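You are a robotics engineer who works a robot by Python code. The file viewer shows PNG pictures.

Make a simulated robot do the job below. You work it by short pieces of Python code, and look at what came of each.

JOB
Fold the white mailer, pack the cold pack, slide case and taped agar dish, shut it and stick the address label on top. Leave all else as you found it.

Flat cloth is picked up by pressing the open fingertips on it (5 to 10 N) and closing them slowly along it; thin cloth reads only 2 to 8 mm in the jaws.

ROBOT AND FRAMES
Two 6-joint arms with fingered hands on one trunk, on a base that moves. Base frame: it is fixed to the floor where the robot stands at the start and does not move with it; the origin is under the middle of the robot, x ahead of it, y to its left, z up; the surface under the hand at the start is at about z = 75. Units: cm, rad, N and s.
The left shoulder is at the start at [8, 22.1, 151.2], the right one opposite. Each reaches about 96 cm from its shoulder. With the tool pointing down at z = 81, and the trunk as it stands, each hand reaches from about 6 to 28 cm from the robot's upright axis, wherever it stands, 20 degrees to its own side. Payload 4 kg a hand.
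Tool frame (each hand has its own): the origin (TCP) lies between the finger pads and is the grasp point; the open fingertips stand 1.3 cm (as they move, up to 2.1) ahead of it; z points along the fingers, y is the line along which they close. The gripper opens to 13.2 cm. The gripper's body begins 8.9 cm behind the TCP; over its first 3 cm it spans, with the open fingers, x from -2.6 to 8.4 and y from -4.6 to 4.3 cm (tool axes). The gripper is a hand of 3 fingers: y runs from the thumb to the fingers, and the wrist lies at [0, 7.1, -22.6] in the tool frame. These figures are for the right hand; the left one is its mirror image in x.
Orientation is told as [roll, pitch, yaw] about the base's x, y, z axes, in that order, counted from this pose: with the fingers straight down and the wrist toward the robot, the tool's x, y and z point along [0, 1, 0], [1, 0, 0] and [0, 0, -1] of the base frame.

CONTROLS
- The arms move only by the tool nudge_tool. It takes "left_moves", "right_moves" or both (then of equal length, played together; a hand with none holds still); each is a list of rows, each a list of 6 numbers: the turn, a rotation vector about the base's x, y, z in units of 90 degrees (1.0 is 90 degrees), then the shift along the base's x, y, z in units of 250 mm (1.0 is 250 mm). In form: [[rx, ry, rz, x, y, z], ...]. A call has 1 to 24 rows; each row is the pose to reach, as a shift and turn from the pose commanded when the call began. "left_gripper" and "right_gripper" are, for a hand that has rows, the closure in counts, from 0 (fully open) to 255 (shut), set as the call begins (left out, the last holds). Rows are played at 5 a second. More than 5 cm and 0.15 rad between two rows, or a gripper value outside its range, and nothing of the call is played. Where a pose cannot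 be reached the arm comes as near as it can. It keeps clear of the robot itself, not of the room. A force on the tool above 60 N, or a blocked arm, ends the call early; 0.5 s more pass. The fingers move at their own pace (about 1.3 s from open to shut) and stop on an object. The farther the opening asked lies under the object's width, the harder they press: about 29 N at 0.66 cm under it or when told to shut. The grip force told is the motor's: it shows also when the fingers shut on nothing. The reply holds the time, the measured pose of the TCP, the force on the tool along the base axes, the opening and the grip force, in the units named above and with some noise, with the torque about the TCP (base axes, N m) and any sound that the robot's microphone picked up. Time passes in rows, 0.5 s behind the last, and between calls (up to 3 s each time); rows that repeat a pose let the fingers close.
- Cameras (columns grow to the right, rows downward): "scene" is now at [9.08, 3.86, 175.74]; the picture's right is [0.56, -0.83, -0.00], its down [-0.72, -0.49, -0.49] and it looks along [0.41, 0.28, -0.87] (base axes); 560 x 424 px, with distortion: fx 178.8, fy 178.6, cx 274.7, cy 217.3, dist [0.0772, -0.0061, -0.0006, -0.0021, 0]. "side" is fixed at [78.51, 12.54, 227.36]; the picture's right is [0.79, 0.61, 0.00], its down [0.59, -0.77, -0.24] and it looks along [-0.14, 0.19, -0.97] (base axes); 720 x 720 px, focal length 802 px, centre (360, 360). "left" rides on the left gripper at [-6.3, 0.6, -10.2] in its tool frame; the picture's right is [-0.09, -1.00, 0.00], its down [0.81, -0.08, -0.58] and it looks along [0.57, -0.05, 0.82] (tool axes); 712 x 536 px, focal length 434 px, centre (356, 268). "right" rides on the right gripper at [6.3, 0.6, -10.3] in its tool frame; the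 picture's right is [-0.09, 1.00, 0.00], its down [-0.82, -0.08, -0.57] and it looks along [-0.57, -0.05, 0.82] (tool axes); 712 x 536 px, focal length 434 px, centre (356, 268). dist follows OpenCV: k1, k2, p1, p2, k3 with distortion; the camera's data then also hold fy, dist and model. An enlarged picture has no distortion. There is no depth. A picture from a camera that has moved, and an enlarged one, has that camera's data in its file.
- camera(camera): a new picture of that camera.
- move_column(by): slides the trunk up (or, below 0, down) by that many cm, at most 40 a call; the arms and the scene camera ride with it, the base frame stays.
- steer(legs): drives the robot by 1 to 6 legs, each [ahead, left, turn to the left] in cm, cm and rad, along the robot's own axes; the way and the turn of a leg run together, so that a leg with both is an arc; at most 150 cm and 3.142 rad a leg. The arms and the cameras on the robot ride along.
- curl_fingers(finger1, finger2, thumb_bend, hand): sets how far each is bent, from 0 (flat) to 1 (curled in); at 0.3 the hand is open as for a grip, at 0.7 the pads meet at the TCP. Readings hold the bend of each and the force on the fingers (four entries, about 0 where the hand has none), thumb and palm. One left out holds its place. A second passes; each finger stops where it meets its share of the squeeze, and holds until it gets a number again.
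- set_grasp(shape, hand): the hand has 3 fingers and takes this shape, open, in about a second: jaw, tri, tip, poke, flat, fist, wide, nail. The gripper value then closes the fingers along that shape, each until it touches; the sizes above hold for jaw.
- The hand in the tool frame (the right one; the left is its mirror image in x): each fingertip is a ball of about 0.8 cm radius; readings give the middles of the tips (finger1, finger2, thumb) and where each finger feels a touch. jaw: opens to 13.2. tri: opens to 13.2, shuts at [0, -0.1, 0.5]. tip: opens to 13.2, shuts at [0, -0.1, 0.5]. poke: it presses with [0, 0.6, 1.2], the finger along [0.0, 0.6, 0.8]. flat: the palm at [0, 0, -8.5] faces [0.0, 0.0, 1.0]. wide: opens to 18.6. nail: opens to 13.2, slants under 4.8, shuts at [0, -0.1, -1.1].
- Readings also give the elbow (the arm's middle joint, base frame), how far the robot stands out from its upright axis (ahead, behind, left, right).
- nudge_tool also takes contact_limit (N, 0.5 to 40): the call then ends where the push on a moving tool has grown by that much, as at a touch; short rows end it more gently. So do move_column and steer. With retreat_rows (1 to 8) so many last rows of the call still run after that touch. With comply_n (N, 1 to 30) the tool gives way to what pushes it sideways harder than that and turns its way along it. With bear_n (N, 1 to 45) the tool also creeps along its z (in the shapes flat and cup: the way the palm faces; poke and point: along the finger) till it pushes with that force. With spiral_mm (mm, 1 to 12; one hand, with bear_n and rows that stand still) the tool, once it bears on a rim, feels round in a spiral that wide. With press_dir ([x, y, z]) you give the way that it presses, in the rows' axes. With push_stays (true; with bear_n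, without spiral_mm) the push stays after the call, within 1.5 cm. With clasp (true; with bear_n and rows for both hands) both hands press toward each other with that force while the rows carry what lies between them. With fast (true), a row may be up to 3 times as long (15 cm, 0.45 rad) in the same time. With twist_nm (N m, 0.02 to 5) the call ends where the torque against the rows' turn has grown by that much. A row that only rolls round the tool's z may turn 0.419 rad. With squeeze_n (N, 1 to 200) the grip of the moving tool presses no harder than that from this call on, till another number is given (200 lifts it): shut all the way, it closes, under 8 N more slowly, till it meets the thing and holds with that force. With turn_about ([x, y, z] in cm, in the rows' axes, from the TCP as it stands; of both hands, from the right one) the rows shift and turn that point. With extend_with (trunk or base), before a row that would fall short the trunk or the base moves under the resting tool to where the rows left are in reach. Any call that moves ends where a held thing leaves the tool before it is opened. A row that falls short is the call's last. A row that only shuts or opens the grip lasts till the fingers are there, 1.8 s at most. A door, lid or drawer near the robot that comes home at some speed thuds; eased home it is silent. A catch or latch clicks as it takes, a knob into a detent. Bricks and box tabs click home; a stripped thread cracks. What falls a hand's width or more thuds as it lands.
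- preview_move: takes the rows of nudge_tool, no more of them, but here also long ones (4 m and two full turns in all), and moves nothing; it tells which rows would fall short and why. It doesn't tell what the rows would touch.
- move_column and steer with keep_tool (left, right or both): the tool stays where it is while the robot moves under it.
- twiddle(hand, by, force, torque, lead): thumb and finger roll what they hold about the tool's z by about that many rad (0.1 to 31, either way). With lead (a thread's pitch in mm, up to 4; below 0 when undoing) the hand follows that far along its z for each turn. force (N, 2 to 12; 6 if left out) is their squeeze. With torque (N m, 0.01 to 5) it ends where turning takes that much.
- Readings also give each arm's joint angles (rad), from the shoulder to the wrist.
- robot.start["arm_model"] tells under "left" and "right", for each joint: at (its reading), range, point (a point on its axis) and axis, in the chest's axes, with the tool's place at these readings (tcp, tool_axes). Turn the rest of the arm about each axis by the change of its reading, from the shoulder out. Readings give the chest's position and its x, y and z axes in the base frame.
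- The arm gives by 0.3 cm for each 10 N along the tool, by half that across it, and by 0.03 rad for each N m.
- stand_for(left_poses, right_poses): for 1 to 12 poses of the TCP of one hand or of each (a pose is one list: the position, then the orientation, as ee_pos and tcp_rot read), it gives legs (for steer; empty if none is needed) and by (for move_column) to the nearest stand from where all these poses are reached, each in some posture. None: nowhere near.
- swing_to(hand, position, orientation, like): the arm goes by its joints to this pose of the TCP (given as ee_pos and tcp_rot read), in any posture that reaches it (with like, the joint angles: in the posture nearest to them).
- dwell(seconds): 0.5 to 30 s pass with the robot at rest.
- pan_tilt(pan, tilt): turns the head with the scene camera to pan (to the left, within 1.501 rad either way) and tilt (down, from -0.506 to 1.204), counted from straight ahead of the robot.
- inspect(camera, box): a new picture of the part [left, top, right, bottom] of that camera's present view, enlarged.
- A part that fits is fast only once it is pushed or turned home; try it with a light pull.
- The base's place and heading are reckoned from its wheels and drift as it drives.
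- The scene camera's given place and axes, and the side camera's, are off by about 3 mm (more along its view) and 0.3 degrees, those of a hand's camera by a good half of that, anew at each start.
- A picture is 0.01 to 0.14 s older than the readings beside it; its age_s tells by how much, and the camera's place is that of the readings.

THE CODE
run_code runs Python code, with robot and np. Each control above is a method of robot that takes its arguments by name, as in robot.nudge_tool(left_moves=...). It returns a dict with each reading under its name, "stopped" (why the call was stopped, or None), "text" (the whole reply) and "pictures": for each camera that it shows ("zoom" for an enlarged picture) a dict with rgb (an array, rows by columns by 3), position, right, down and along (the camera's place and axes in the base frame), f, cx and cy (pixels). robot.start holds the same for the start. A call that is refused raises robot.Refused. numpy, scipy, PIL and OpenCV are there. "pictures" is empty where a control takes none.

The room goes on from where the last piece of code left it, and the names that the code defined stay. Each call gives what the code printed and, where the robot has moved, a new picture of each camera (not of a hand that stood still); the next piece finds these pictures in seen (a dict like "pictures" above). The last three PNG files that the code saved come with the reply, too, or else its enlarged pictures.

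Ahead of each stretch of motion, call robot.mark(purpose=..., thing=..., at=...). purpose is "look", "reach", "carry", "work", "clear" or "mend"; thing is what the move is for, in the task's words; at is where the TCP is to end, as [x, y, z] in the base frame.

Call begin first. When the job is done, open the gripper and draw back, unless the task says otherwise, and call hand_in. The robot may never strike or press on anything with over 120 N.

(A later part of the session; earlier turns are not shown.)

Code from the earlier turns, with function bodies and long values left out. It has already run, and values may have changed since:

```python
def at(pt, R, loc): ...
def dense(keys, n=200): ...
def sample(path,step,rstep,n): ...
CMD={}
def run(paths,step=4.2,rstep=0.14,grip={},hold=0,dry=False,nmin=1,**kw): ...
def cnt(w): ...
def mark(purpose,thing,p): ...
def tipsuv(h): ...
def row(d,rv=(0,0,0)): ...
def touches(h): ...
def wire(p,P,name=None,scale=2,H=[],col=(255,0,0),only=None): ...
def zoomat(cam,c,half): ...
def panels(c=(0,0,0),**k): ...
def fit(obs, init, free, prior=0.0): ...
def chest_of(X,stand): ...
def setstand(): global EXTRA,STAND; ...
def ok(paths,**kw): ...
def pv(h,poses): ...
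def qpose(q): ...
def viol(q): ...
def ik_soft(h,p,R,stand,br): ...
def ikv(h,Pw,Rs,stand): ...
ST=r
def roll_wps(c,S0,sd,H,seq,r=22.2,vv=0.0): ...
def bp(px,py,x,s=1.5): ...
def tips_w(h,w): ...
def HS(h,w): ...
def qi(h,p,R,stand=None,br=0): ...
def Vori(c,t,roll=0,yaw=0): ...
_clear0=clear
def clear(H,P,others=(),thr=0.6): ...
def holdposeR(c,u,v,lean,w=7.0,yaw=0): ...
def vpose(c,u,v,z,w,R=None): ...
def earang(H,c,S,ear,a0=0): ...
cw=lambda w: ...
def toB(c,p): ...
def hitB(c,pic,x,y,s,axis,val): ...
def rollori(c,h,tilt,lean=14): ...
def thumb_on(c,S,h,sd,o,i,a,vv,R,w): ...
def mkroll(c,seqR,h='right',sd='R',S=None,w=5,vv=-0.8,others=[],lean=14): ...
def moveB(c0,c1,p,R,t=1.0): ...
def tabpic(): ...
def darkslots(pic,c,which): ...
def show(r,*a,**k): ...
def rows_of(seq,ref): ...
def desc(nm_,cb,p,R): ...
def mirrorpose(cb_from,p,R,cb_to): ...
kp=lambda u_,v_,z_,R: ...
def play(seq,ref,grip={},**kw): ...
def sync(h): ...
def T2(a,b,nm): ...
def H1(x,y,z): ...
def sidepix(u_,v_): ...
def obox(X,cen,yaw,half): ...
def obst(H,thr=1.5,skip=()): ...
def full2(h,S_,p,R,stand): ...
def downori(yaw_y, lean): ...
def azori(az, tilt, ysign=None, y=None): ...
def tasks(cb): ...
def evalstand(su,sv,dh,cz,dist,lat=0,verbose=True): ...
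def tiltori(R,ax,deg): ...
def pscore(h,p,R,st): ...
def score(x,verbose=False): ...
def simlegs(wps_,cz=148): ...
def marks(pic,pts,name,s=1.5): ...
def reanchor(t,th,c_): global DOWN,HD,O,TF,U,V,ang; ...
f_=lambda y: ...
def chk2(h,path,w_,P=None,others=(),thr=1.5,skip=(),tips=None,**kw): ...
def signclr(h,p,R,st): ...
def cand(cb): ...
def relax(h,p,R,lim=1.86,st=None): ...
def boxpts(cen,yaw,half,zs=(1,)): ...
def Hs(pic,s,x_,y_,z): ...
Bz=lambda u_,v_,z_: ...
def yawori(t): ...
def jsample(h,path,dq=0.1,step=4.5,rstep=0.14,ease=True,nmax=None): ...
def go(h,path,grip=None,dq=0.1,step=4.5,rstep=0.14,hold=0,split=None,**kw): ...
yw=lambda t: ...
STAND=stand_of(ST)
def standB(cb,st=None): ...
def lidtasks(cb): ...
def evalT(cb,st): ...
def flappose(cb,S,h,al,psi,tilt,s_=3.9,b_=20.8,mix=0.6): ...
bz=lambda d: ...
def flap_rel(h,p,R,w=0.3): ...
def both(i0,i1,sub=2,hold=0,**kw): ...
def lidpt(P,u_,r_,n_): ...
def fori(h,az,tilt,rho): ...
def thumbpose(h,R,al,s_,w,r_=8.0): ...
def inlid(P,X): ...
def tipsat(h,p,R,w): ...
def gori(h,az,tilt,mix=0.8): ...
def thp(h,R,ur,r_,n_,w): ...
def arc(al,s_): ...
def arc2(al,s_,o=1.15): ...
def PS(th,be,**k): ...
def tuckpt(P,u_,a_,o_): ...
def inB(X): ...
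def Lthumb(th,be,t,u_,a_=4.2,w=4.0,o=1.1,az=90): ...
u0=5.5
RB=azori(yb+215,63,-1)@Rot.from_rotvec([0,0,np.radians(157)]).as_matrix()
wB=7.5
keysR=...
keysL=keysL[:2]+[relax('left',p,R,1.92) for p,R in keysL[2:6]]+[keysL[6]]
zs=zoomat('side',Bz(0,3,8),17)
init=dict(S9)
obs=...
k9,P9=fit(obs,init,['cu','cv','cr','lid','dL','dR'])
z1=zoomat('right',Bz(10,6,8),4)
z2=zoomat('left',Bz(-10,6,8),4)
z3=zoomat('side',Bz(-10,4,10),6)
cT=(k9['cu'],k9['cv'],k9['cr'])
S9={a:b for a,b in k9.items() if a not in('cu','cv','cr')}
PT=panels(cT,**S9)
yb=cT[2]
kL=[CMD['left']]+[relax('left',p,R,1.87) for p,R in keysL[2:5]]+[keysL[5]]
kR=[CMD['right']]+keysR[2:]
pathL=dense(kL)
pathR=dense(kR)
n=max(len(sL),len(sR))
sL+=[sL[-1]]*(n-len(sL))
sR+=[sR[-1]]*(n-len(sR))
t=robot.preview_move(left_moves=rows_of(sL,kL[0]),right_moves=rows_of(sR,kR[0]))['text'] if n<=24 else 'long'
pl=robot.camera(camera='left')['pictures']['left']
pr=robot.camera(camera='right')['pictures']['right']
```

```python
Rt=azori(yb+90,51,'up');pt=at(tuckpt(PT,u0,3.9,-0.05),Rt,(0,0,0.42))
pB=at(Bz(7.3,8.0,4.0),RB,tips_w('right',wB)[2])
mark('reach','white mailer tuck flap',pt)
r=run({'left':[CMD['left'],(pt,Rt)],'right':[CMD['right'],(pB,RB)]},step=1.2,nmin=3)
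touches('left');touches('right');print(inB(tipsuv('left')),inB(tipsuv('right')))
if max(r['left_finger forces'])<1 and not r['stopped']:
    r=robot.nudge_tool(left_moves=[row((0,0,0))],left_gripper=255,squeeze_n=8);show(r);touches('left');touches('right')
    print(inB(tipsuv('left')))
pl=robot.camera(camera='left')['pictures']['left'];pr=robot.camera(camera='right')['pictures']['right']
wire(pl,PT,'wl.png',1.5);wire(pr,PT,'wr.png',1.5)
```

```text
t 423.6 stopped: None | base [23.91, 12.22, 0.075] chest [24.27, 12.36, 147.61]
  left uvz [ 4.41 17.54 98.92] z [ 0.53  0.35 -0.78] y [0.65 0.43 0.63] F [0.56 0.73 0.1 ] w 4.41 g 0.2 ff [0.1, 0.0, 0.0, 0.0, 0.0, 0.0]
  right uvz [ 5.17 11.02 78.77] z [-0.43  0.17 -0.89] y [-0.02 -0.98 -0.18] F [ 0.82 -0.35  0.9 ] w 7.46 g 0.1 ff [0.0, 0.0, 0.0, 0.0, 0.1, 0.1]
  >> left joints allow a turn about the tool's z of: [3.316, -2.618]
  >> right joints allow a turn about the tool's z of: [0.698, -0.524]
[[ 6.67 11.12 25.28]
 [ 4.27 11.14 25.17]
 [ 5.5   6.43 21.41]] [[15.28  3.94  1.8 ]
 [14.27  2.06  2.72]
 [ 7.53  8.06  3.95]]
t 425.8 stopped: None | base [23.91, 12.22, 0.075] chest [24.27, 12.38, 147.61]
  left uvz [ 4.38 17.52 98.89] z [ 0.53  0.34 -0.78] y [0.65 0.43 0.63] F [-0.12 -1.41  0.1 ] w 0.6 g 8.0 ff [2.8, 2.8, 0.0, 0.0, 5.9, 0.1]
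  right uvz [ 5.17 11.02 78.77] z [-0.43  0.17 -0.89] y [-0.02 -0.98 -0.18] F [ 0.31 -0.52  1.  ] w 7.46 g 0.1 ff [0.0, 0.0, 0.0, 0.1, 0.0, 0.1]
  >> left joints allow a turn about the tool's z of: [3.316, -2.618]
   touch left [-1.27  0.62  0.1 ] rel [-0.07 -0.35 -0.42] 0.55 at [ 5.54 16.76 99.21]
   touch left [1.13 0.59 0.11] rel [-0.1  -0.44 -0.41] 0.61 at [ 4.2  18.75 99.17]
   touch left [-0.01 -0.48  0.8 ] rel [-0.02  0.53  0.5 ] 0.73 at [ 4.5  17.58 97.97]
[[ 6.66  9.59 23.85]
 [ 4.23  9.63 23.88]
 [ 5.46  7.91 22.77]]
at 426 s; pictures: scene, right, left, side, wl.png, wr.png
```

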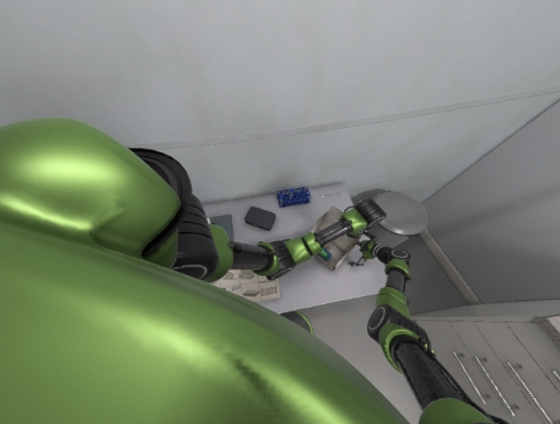

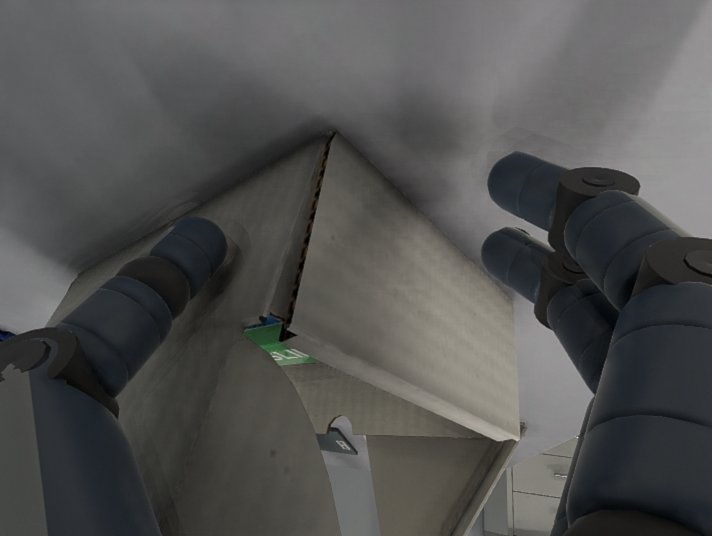

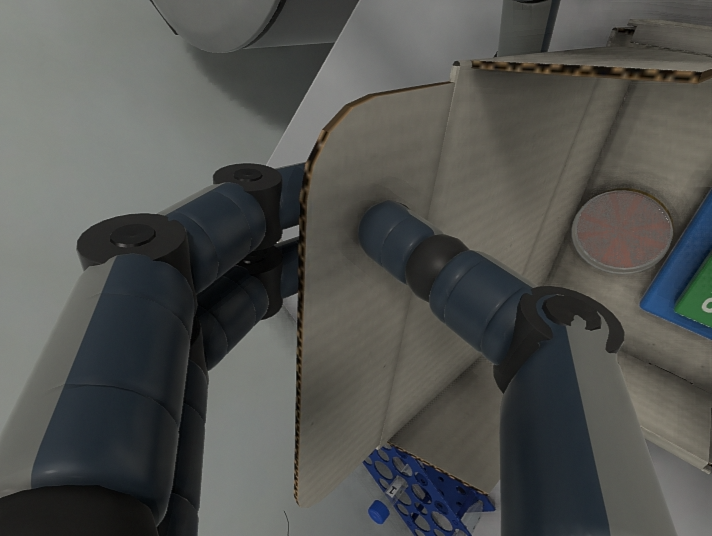

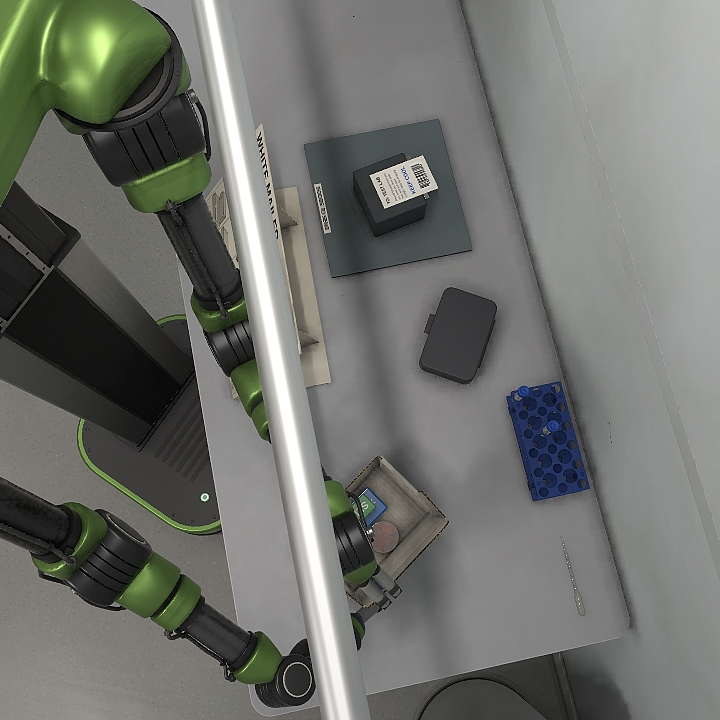

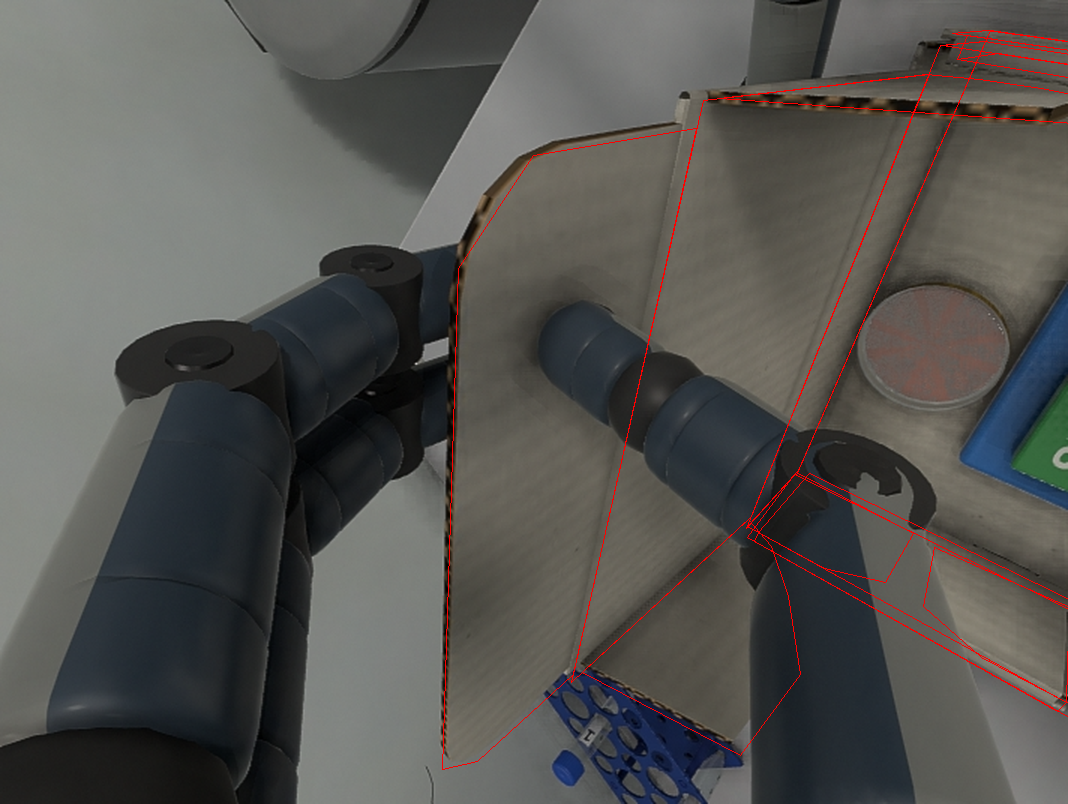

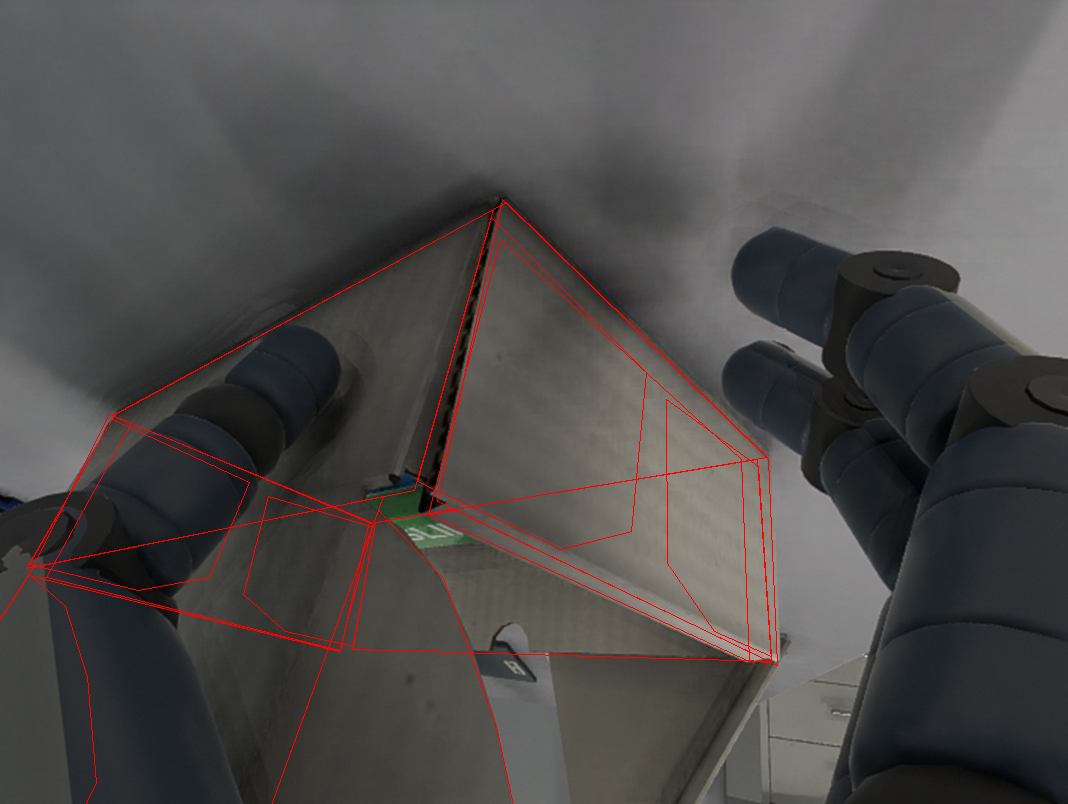

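```python
def Lpinch(th,be,t,a_=3.95):
    R=azori(yb+90,t,'up');return at(tuckpt(PS(th,be),u0,a_,0),R,(0,0,0.42)),R
KT=[CMD['left']]+[Lpinch(*x) for x in ((95.5,22,48),(94,45,43),(91.5,70,38),(88,94,33))]
for p,R in KT: print(inB(p),qi('left',p,R),'sign %.1f'%signclr('left',p,R,STAND))
HR=full2('right',HS('right',wB),pB,RB,STAND)
print(_clear0(full2('left',HS('left',0.3),*KT[-1],STAND),PS(88,94),[HR],1.0))
dT=dense(KT,200);sT=sample(dT,1.0,0.05,12)
mark('work','white mailer tuck flap',KT[-1][0])
r=play({'left':sT[:6]},{'left':KT[0]},{});touches('left');touches('right')
pl=robot.camera(camera='left')['pictures']['left'];pr=robot.camera(camera='right')['pictures']['right']
P_=PS(93.5,50);wire(pl,P_,'wl.png',1.5);wire(pr,P_,'wr.png',1.5)
```

```text
[[ 5.5   8.5  23.53]] q [-0.53  0.38  1.49  0.01 -1.89  0.34] m 0.12 D 58 wd 51 sign 8.3
[[ 5.5   6.86 23.43]] q [-0.55  0.31  1.58 -0.01 -1.86  0.35] m 0.15 D 56 wd 49 sign 7.9
[[ 5.5   5.02 22.63]] q [-0.58  0.21  1.67 -0.04 -1.76  0.37] m 0.24 D 54 wd 45 sign 7.7
[[ 5.5   3.35 21.09]] q [-0.61  0.11  1.71 -0.08 -1.63  0.4 ] m 0.37 D 53 wd 42 sign 7.8
[[ 5.5   2.28 19.2 ]] q [-0.64  0.04  1.71 -0.12 -1.48  0.43] m 0.53 D 53 wd 40 sign 8.0
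{'f1-tuck': 0.7, 'f1tip-tuck': -0.2, 'f2-tuck': 0.7, 'f2tip-tuck': -0.2, 'th-tuck': -0.2, 'thtip-tuck': -0.1}
t 427.5 stopped: None | base [23.91, 12.22, 0.075] chest [24.22, 12.36, 147.54]
  left uvz [ 1.35 15.26 98.14] z [ 0.62  0.41 -0.67] y [0.56 0.37 0.74] F [ 0.13 -0.15  7.4 ] w 0.55 g 8.2 ff [3.9, 4.3, 0.0, 0.0, 6.6, 0.0]
  right uvz [ 5.12 11.01 78.79] z [-0.43  0.17 -0.89] y [-0.02 -0.98 -0.18] F [0.96 0.42 0.2 ] w 7.47 g 0.1 ff [0.0, 0.0, 0.0, 0.0, 0.4, 0.0]
  >> left joints allow a turn about the tool's z of: [3.491, -2.269]
   touch left [-1.23  0.65  0.24] rel [-0.08 -0.53 -0.28] 0.6 at [ 2.54 14.58 98.47]
   touch left [1.14 0.58 0.09] rel [ 0.02 -0.49 -0.38] 0.62 at [ 1.1  16.47 98.5 ]
   touch left [-0.03 -0.11  0.57] rel [-0.05  0.53  0.43] 0.68 at [ 1.66 15.43 97.68]
   touch right [-0.8  -4.16  0.58] rel [-0.82  0.56  0.2 ] 1.01 at [ 4.24 15.16 79.35]
at 428 s; pictures: scene, left, side, wl.png, wr.png
```

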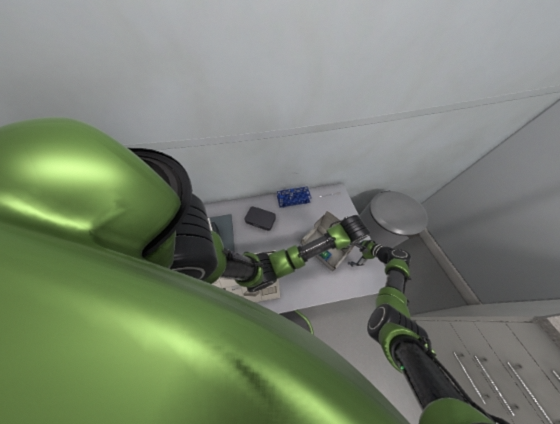

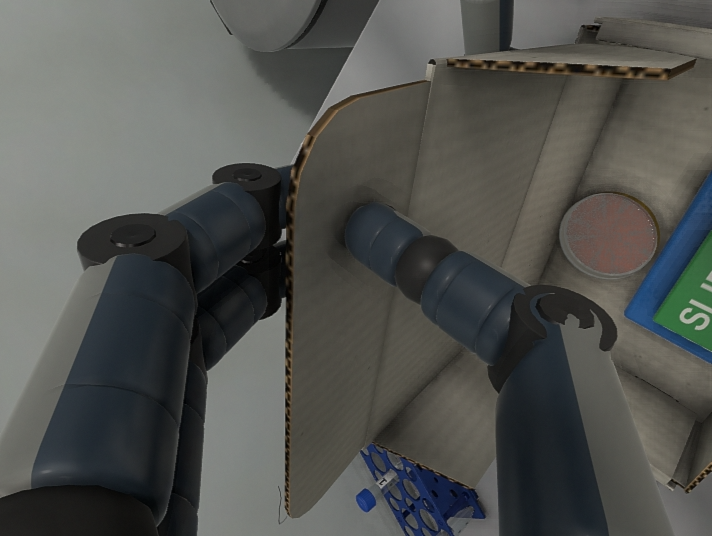

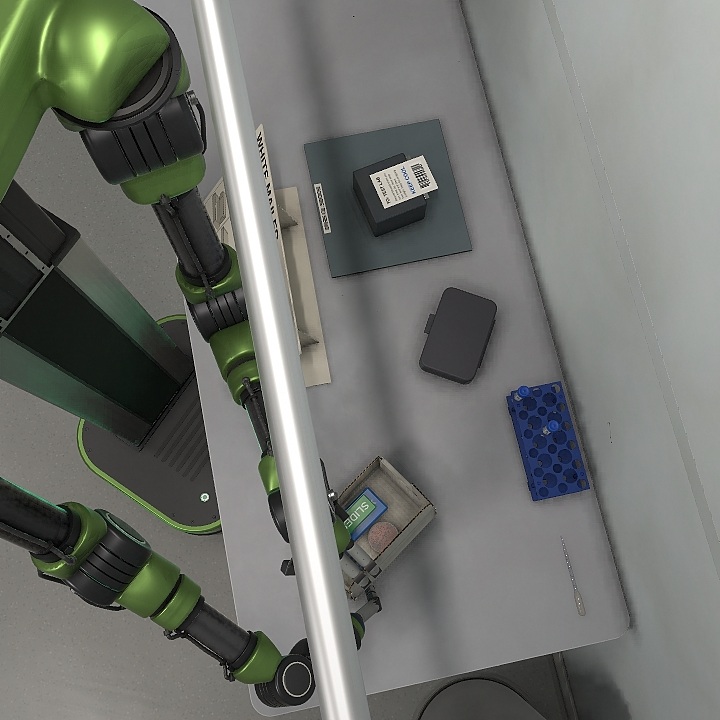

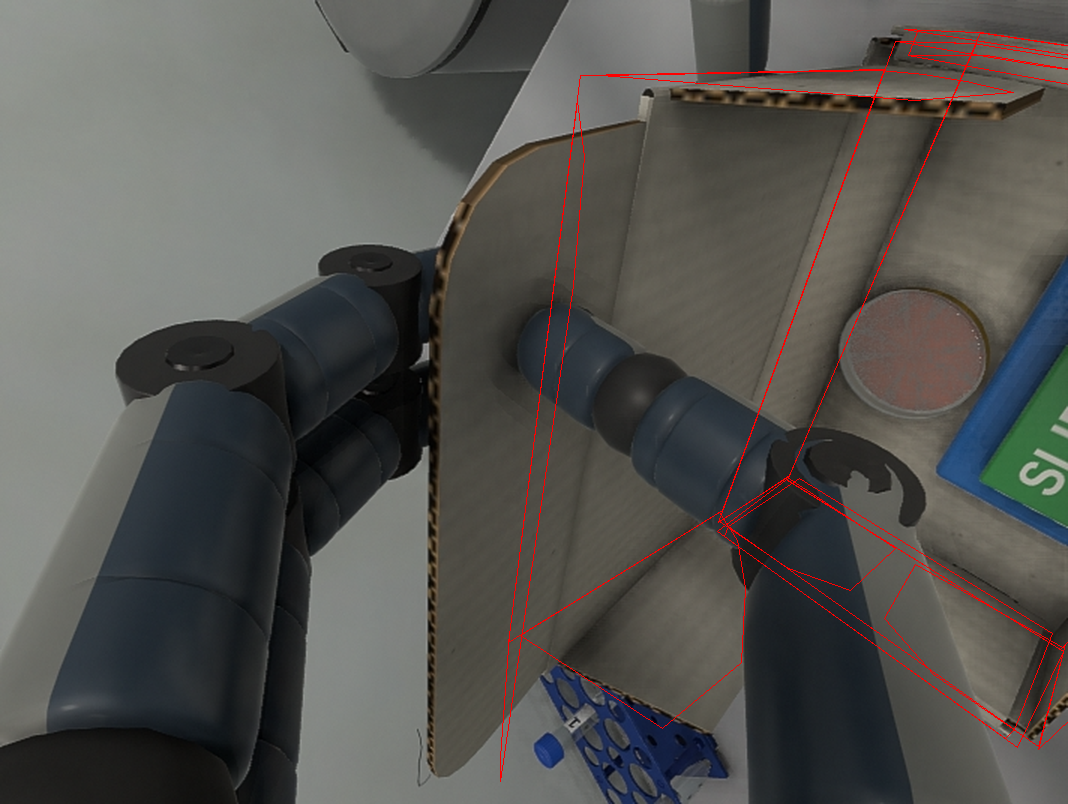

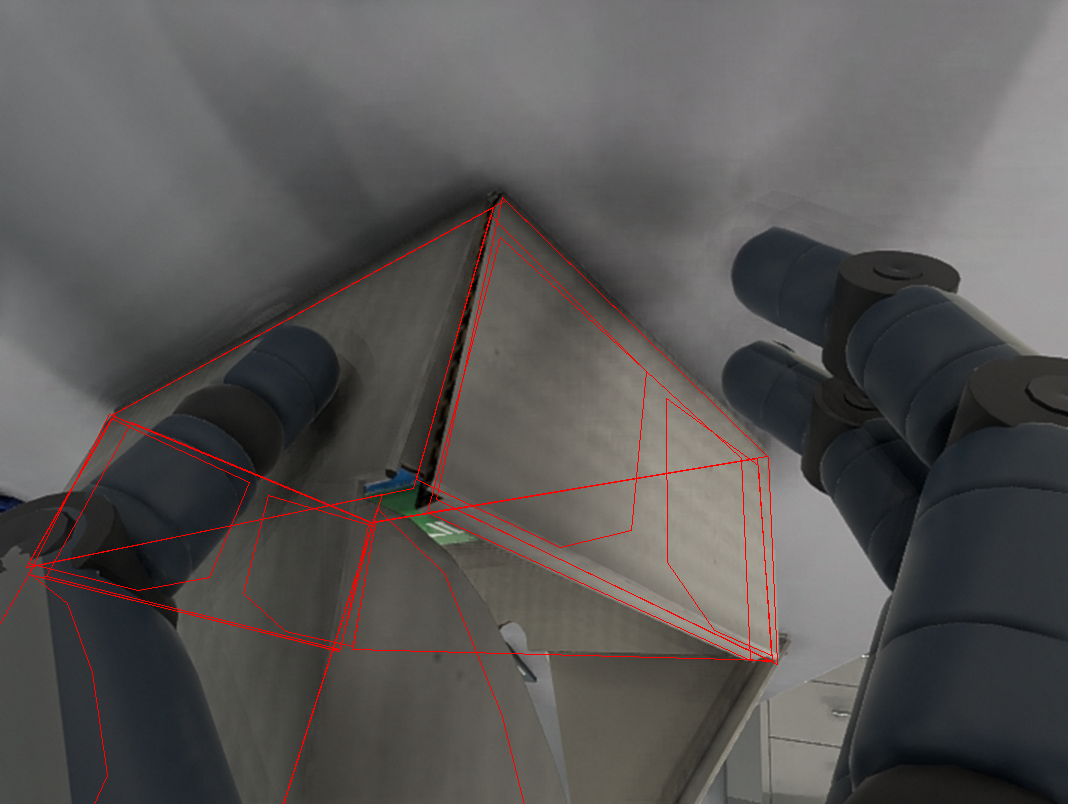

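```python
pl=robot.camera(camera='left')['pictures']['left'];pr=robot.camera(camera='right')['pictures']['right']
zs=zoomat('side',Bz(0,3,8),17)
P_=PS(83,0,back=86);wire(pl,P_,'wl.png',2);wire(zs,P_,'ws.png',1.5)
print(inB(tipsuv('left')),ST['left_ft_torque'] if 'left_ft_torque' in ST else [k for k in ST if 'torq' in k])
```

```text
[[ 6.83  5.92 23.42]
 [ 4.56  5.8  23.36]
 [ 5.68  4.41 22.32]] []
at 428 s; pictures: wl.png, ws.png
```

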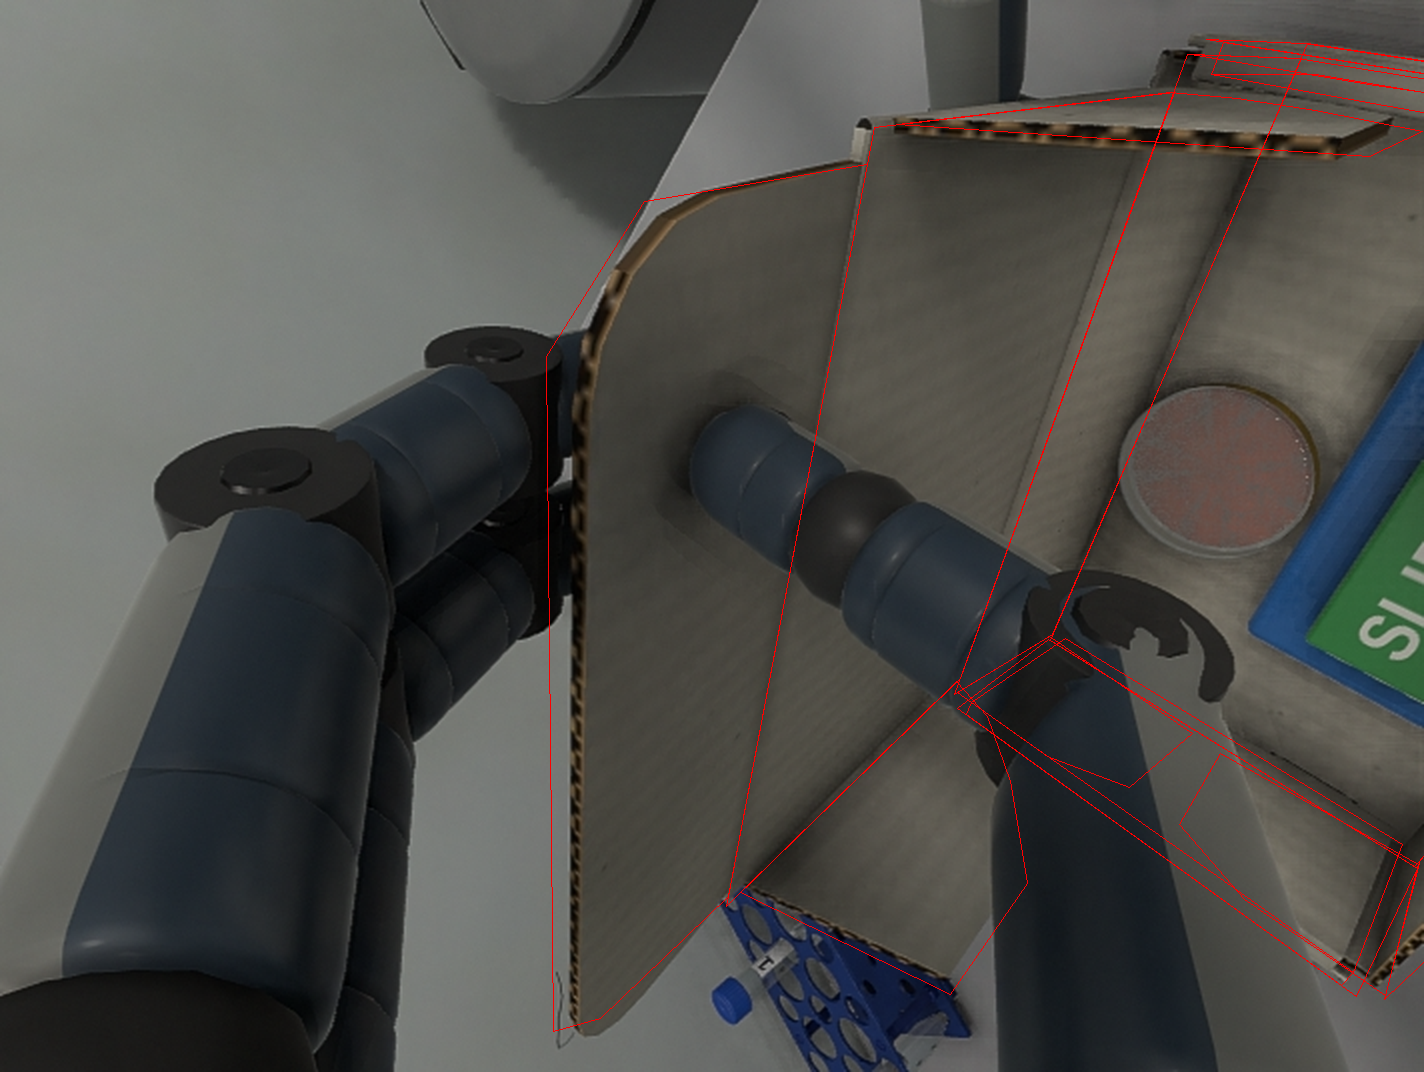

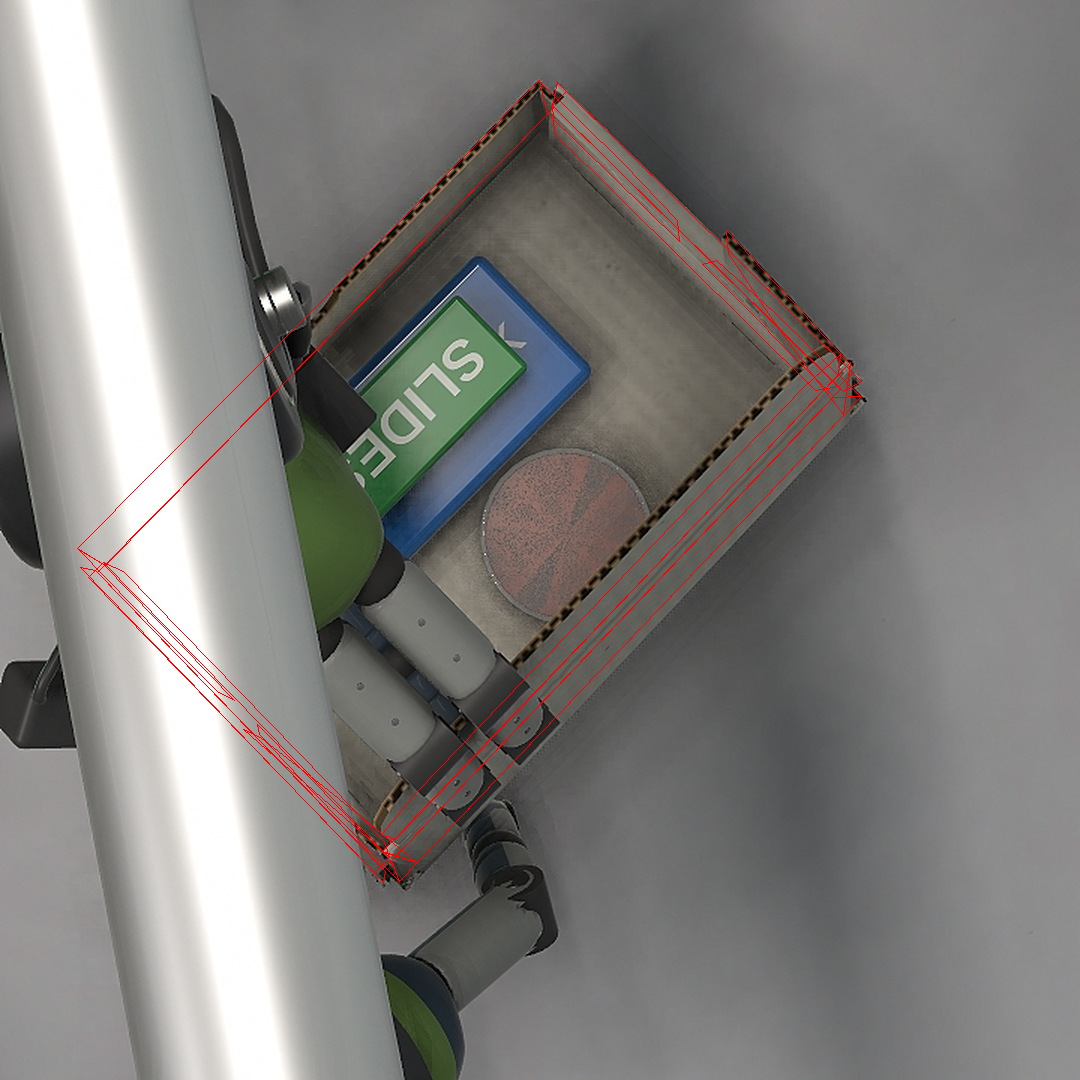

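```python
dB=bz((0,0.12,0))
def Lpinch(th,be,t,a_=3.5):
    R=azori(yb+90,t,'up');return at(tuckpt(PS(th,be),u0+0.1,a_,0)+dB,R,(0,0,0.42)),R
print(inB(CMD['left'][0]),inB(Lpinch(83,5,42)[0]))
KT=[CMD['left']]+[Lpinch(*x) for x in ((83.5,22,41),(84,42,39))]
for p,R in KT: print(inB(p))
sT=sample(dense(KT,100),1.0,0.05,6)
r=play({'left':[KT[0]]+sT},{'left':KT[0]},{'left':255},squeeze_n=20);touches('left');touches('right')
print(inB(tipsuv('left')))
pl=robot.camera(camera='left')['pictures']['left'];pr=robot.camera(camera='right')['pictures']['right']
P_=PS(84,42);wire(pl,P_,'wl.png',1.5);wire(pr,P_,'wr.png',1.5)
```

```text
[[ 5.5   4.69 22.41]] [[ 5.6   4.51 23.  ]]
[[ 5.5   4.69 22.41]]
[[ 5.6   3.67 22.66]]
[[ 5.6   2.85 21.93]]
t 429.3 stopped: None | base [23.91, 12.22, 0.075] chest [24.06, 12.42, 147.52]
  left uvz [-0.23 14.38 97.6 ] z [ 0.65  0.43 -0.63] y [0.52 0.35 0.78] F [-1.37 -0.24  8.9 ] w 0.56 g 20.5 ff [9.4, 9.5, 0.0, 0.0, 16.7, 0.0]
  right uvz [ 5.12 11.06 78.89] z [-0.43  0.17 -0.89] y [-0.02 -0.98 -0.18] F [ 0.55 -0.19 -0.3 ] w 7.47 g 0.0 ff [0.1, 0.0, 0.0, 0.0, 0.0, 0.0]
  >> left joints allow a turn about the tool's z of: [3.491, -2.269]
   touch left [-1.24  0.44  0.19] rel [-0.09 -0.44 -0.28] 0.53 at [ 0.81 13.58 97.83]
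   touch left [1.19 0.48 0.17] rel [-0.04 -0.39 -0.2 ] 0.44 at [-0.53 15.61 97.86]
   touch left [-0.01  0.01  0.43] rel [-0.08  0.52  0.37] 0.64 at [ 0.06 14.56 97.34]
[[ 6.71  3.85 22.74]
 [ 4.33  3.76 22.79]
 [ 5.5   2.65 21.92]]
at 429 s; pictures: scene, left, side, wl.png, wr.png
```

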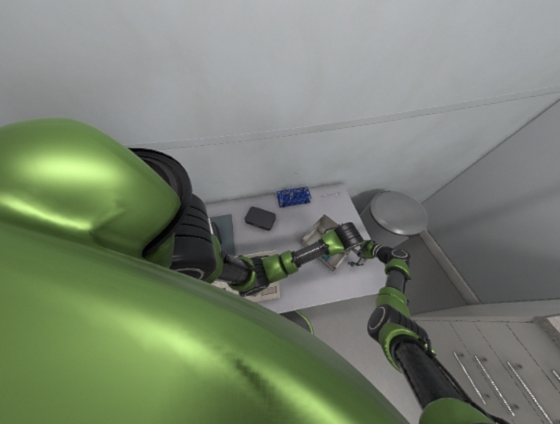

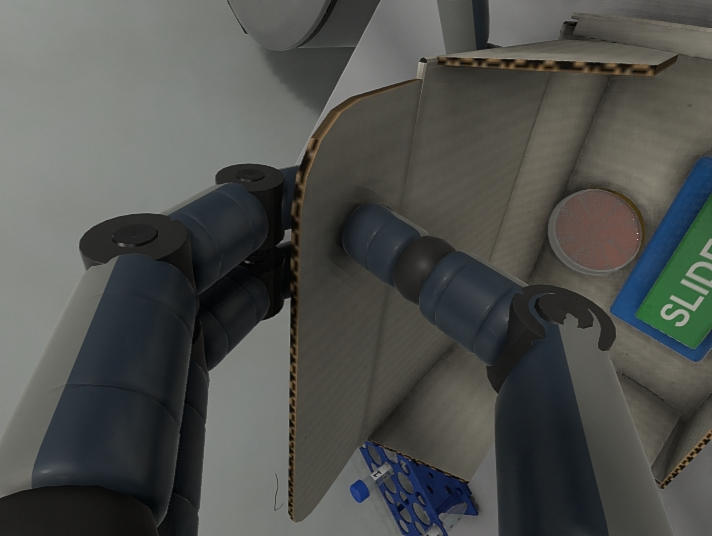

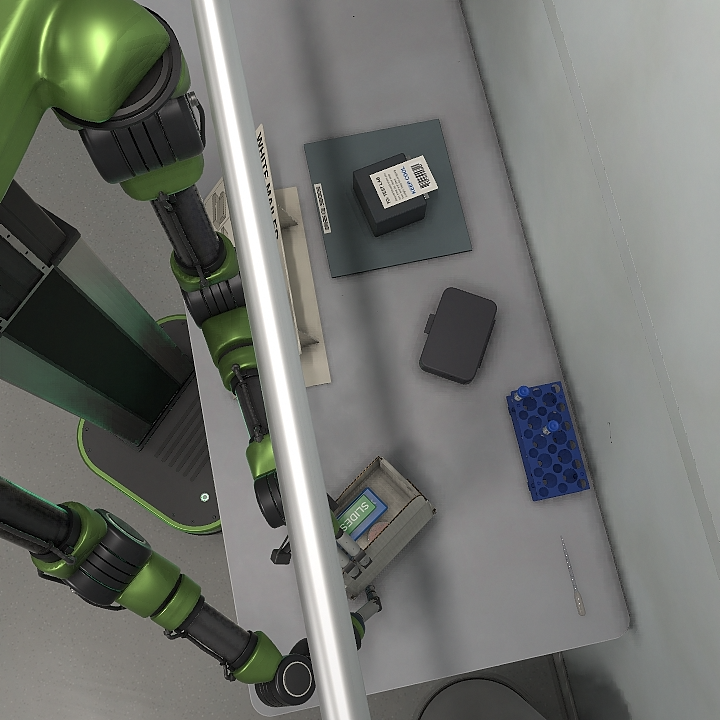

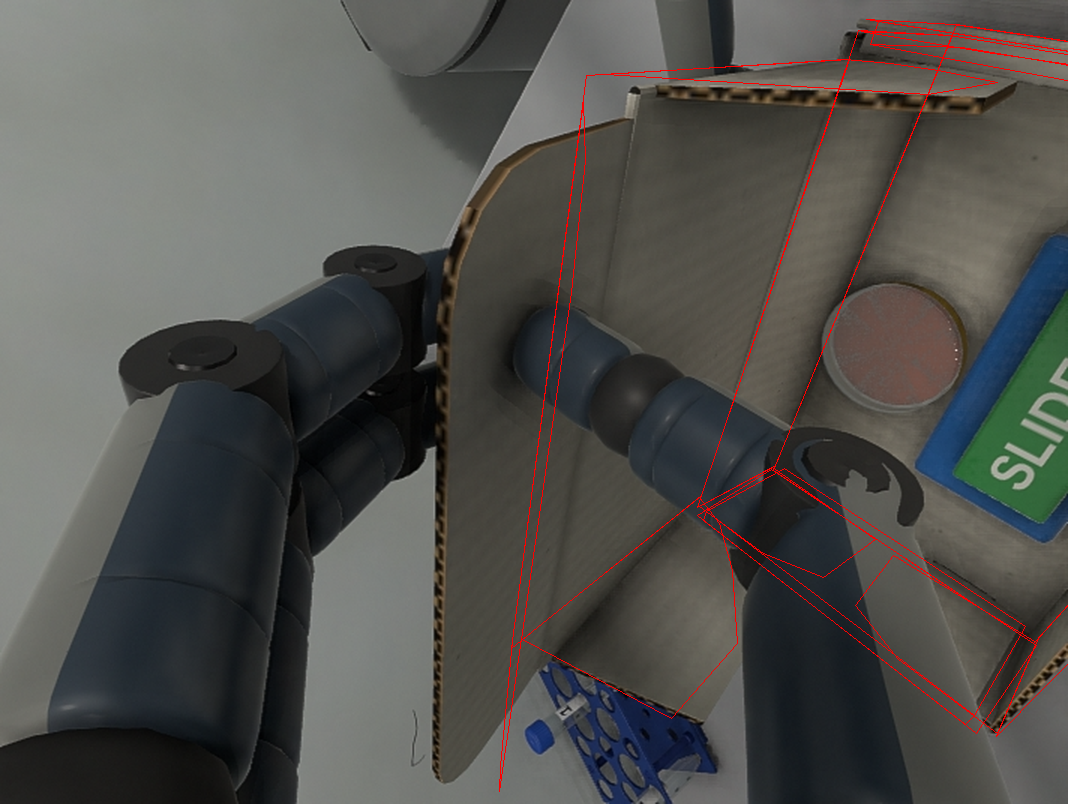

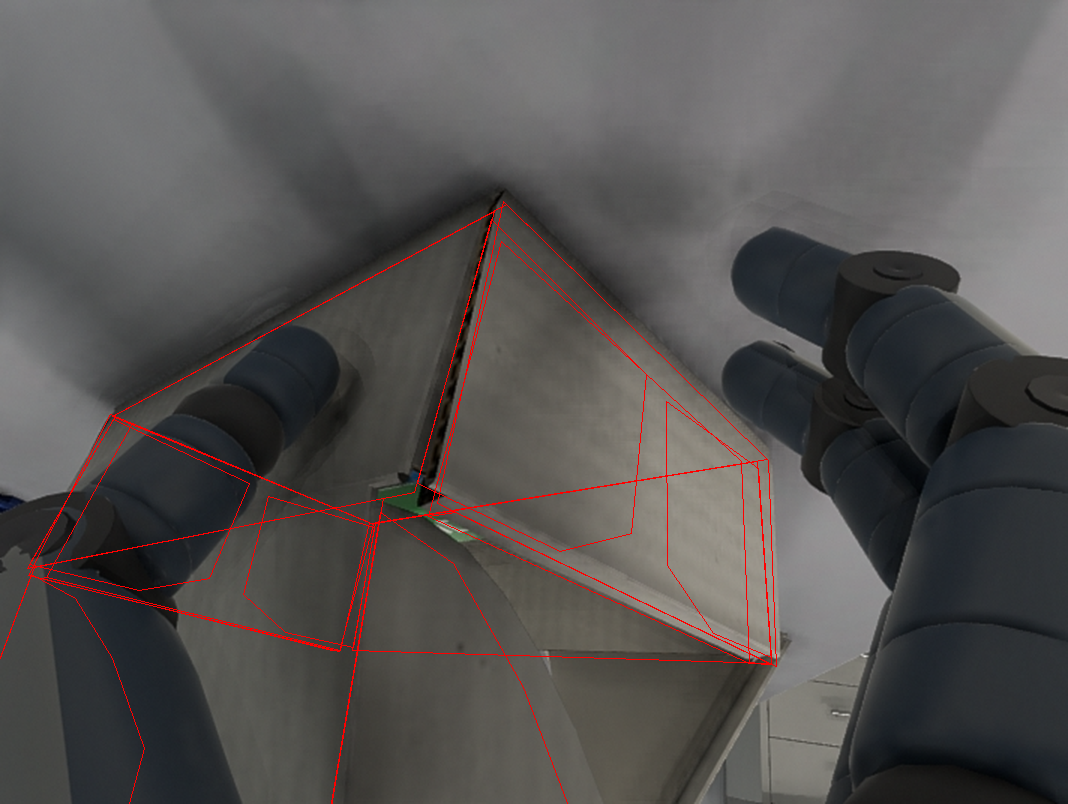

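```python
print(ST['text'])
pl=robot.camera(camera='left')['pictures']['left']
zs=zoomat('side',Bz(0,3,8),17)
P_=PS(77,9);wire(pl,P_,'wl.png',2);wire(zs,P_,'ws.png',1.5)
```

```text
clock: 429.3
left_ee_pos: [79.12, 11.69, 97.6]
left_tcp_rot: [-0.006, -0.89, -0.113]
left_ft_force: [-1.2, 0.7, 8.9]
left_moment: [0.02, 0.01, -0.03]
left_grip_width: 0.56
left_grip_force: 20.5
left_shape: wide
left_bend: [0.69, 0.7, 0.76]
left_finger forces: [9.4, 9.5, 0.0, 0.0, 16.7, 0.0]
left_fingertips: [[-1.15, 0.88, 0.47], [1.23, 0.87, 0.37], [0.07, -0.51, 0.06]]
left_touch: [[-1.24, 0.44, 0.19], [1.19, 0.48, 0.17], [-0.01, 0.01, 0.43]]
left_joint angles: [-0.623, 0.115, 0.0, 1.761, -0.077, -1.698, 0.412]
left_elbow: [36.98, 30.97, 110.75]
right_ee_pos: [81.06, 5.7, 78.89]
right_tcp_rot: [-0.447, 0.177, -2.296]
right_ft_force: [0.3, -0.5, -0.3]
right_moment: [0.03, -0.03, 0.0]
right_grip_width: 7.47
right_grip_force: 0.0
right_shape: jaw
right_bend: [0.47, 0.47, 0.47]
right_finger forces: [0.1, 0.0, 0.0, 0.0, 0.0, 0.0]
right_fingertips: [[1.18, 4.43, 0.49], [-1.14, 4.5, 0.55], [0.02, -4.72, 0.38]]
right_joint angles: [0.072, 0.377, 0.0, 0.812, 1.068, -1.1, 1.951]
right_elbow: [50.87, -8.92, 114.13]
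left joints allow a turn about the tool's z of: [3.491, -2.269]
trunk travel left (down, up): [-72.6, 11.4]
robot x, y, heading: [23.91, 12.22, 0.075]
stands out: [65.0, 29.0, 32.0, 32.0]
chest position: [24.06, 12.42, 147.52]
chest axes: [[0.9969, 0.0782, -0.0013], [-0.0782, 0.9969, 0.0005], [0.0014, -0.0004, 1.0]]
head pan, tilt: [0.595, 1.054]
at 429 s; pictures: wl.png, ws.png
```

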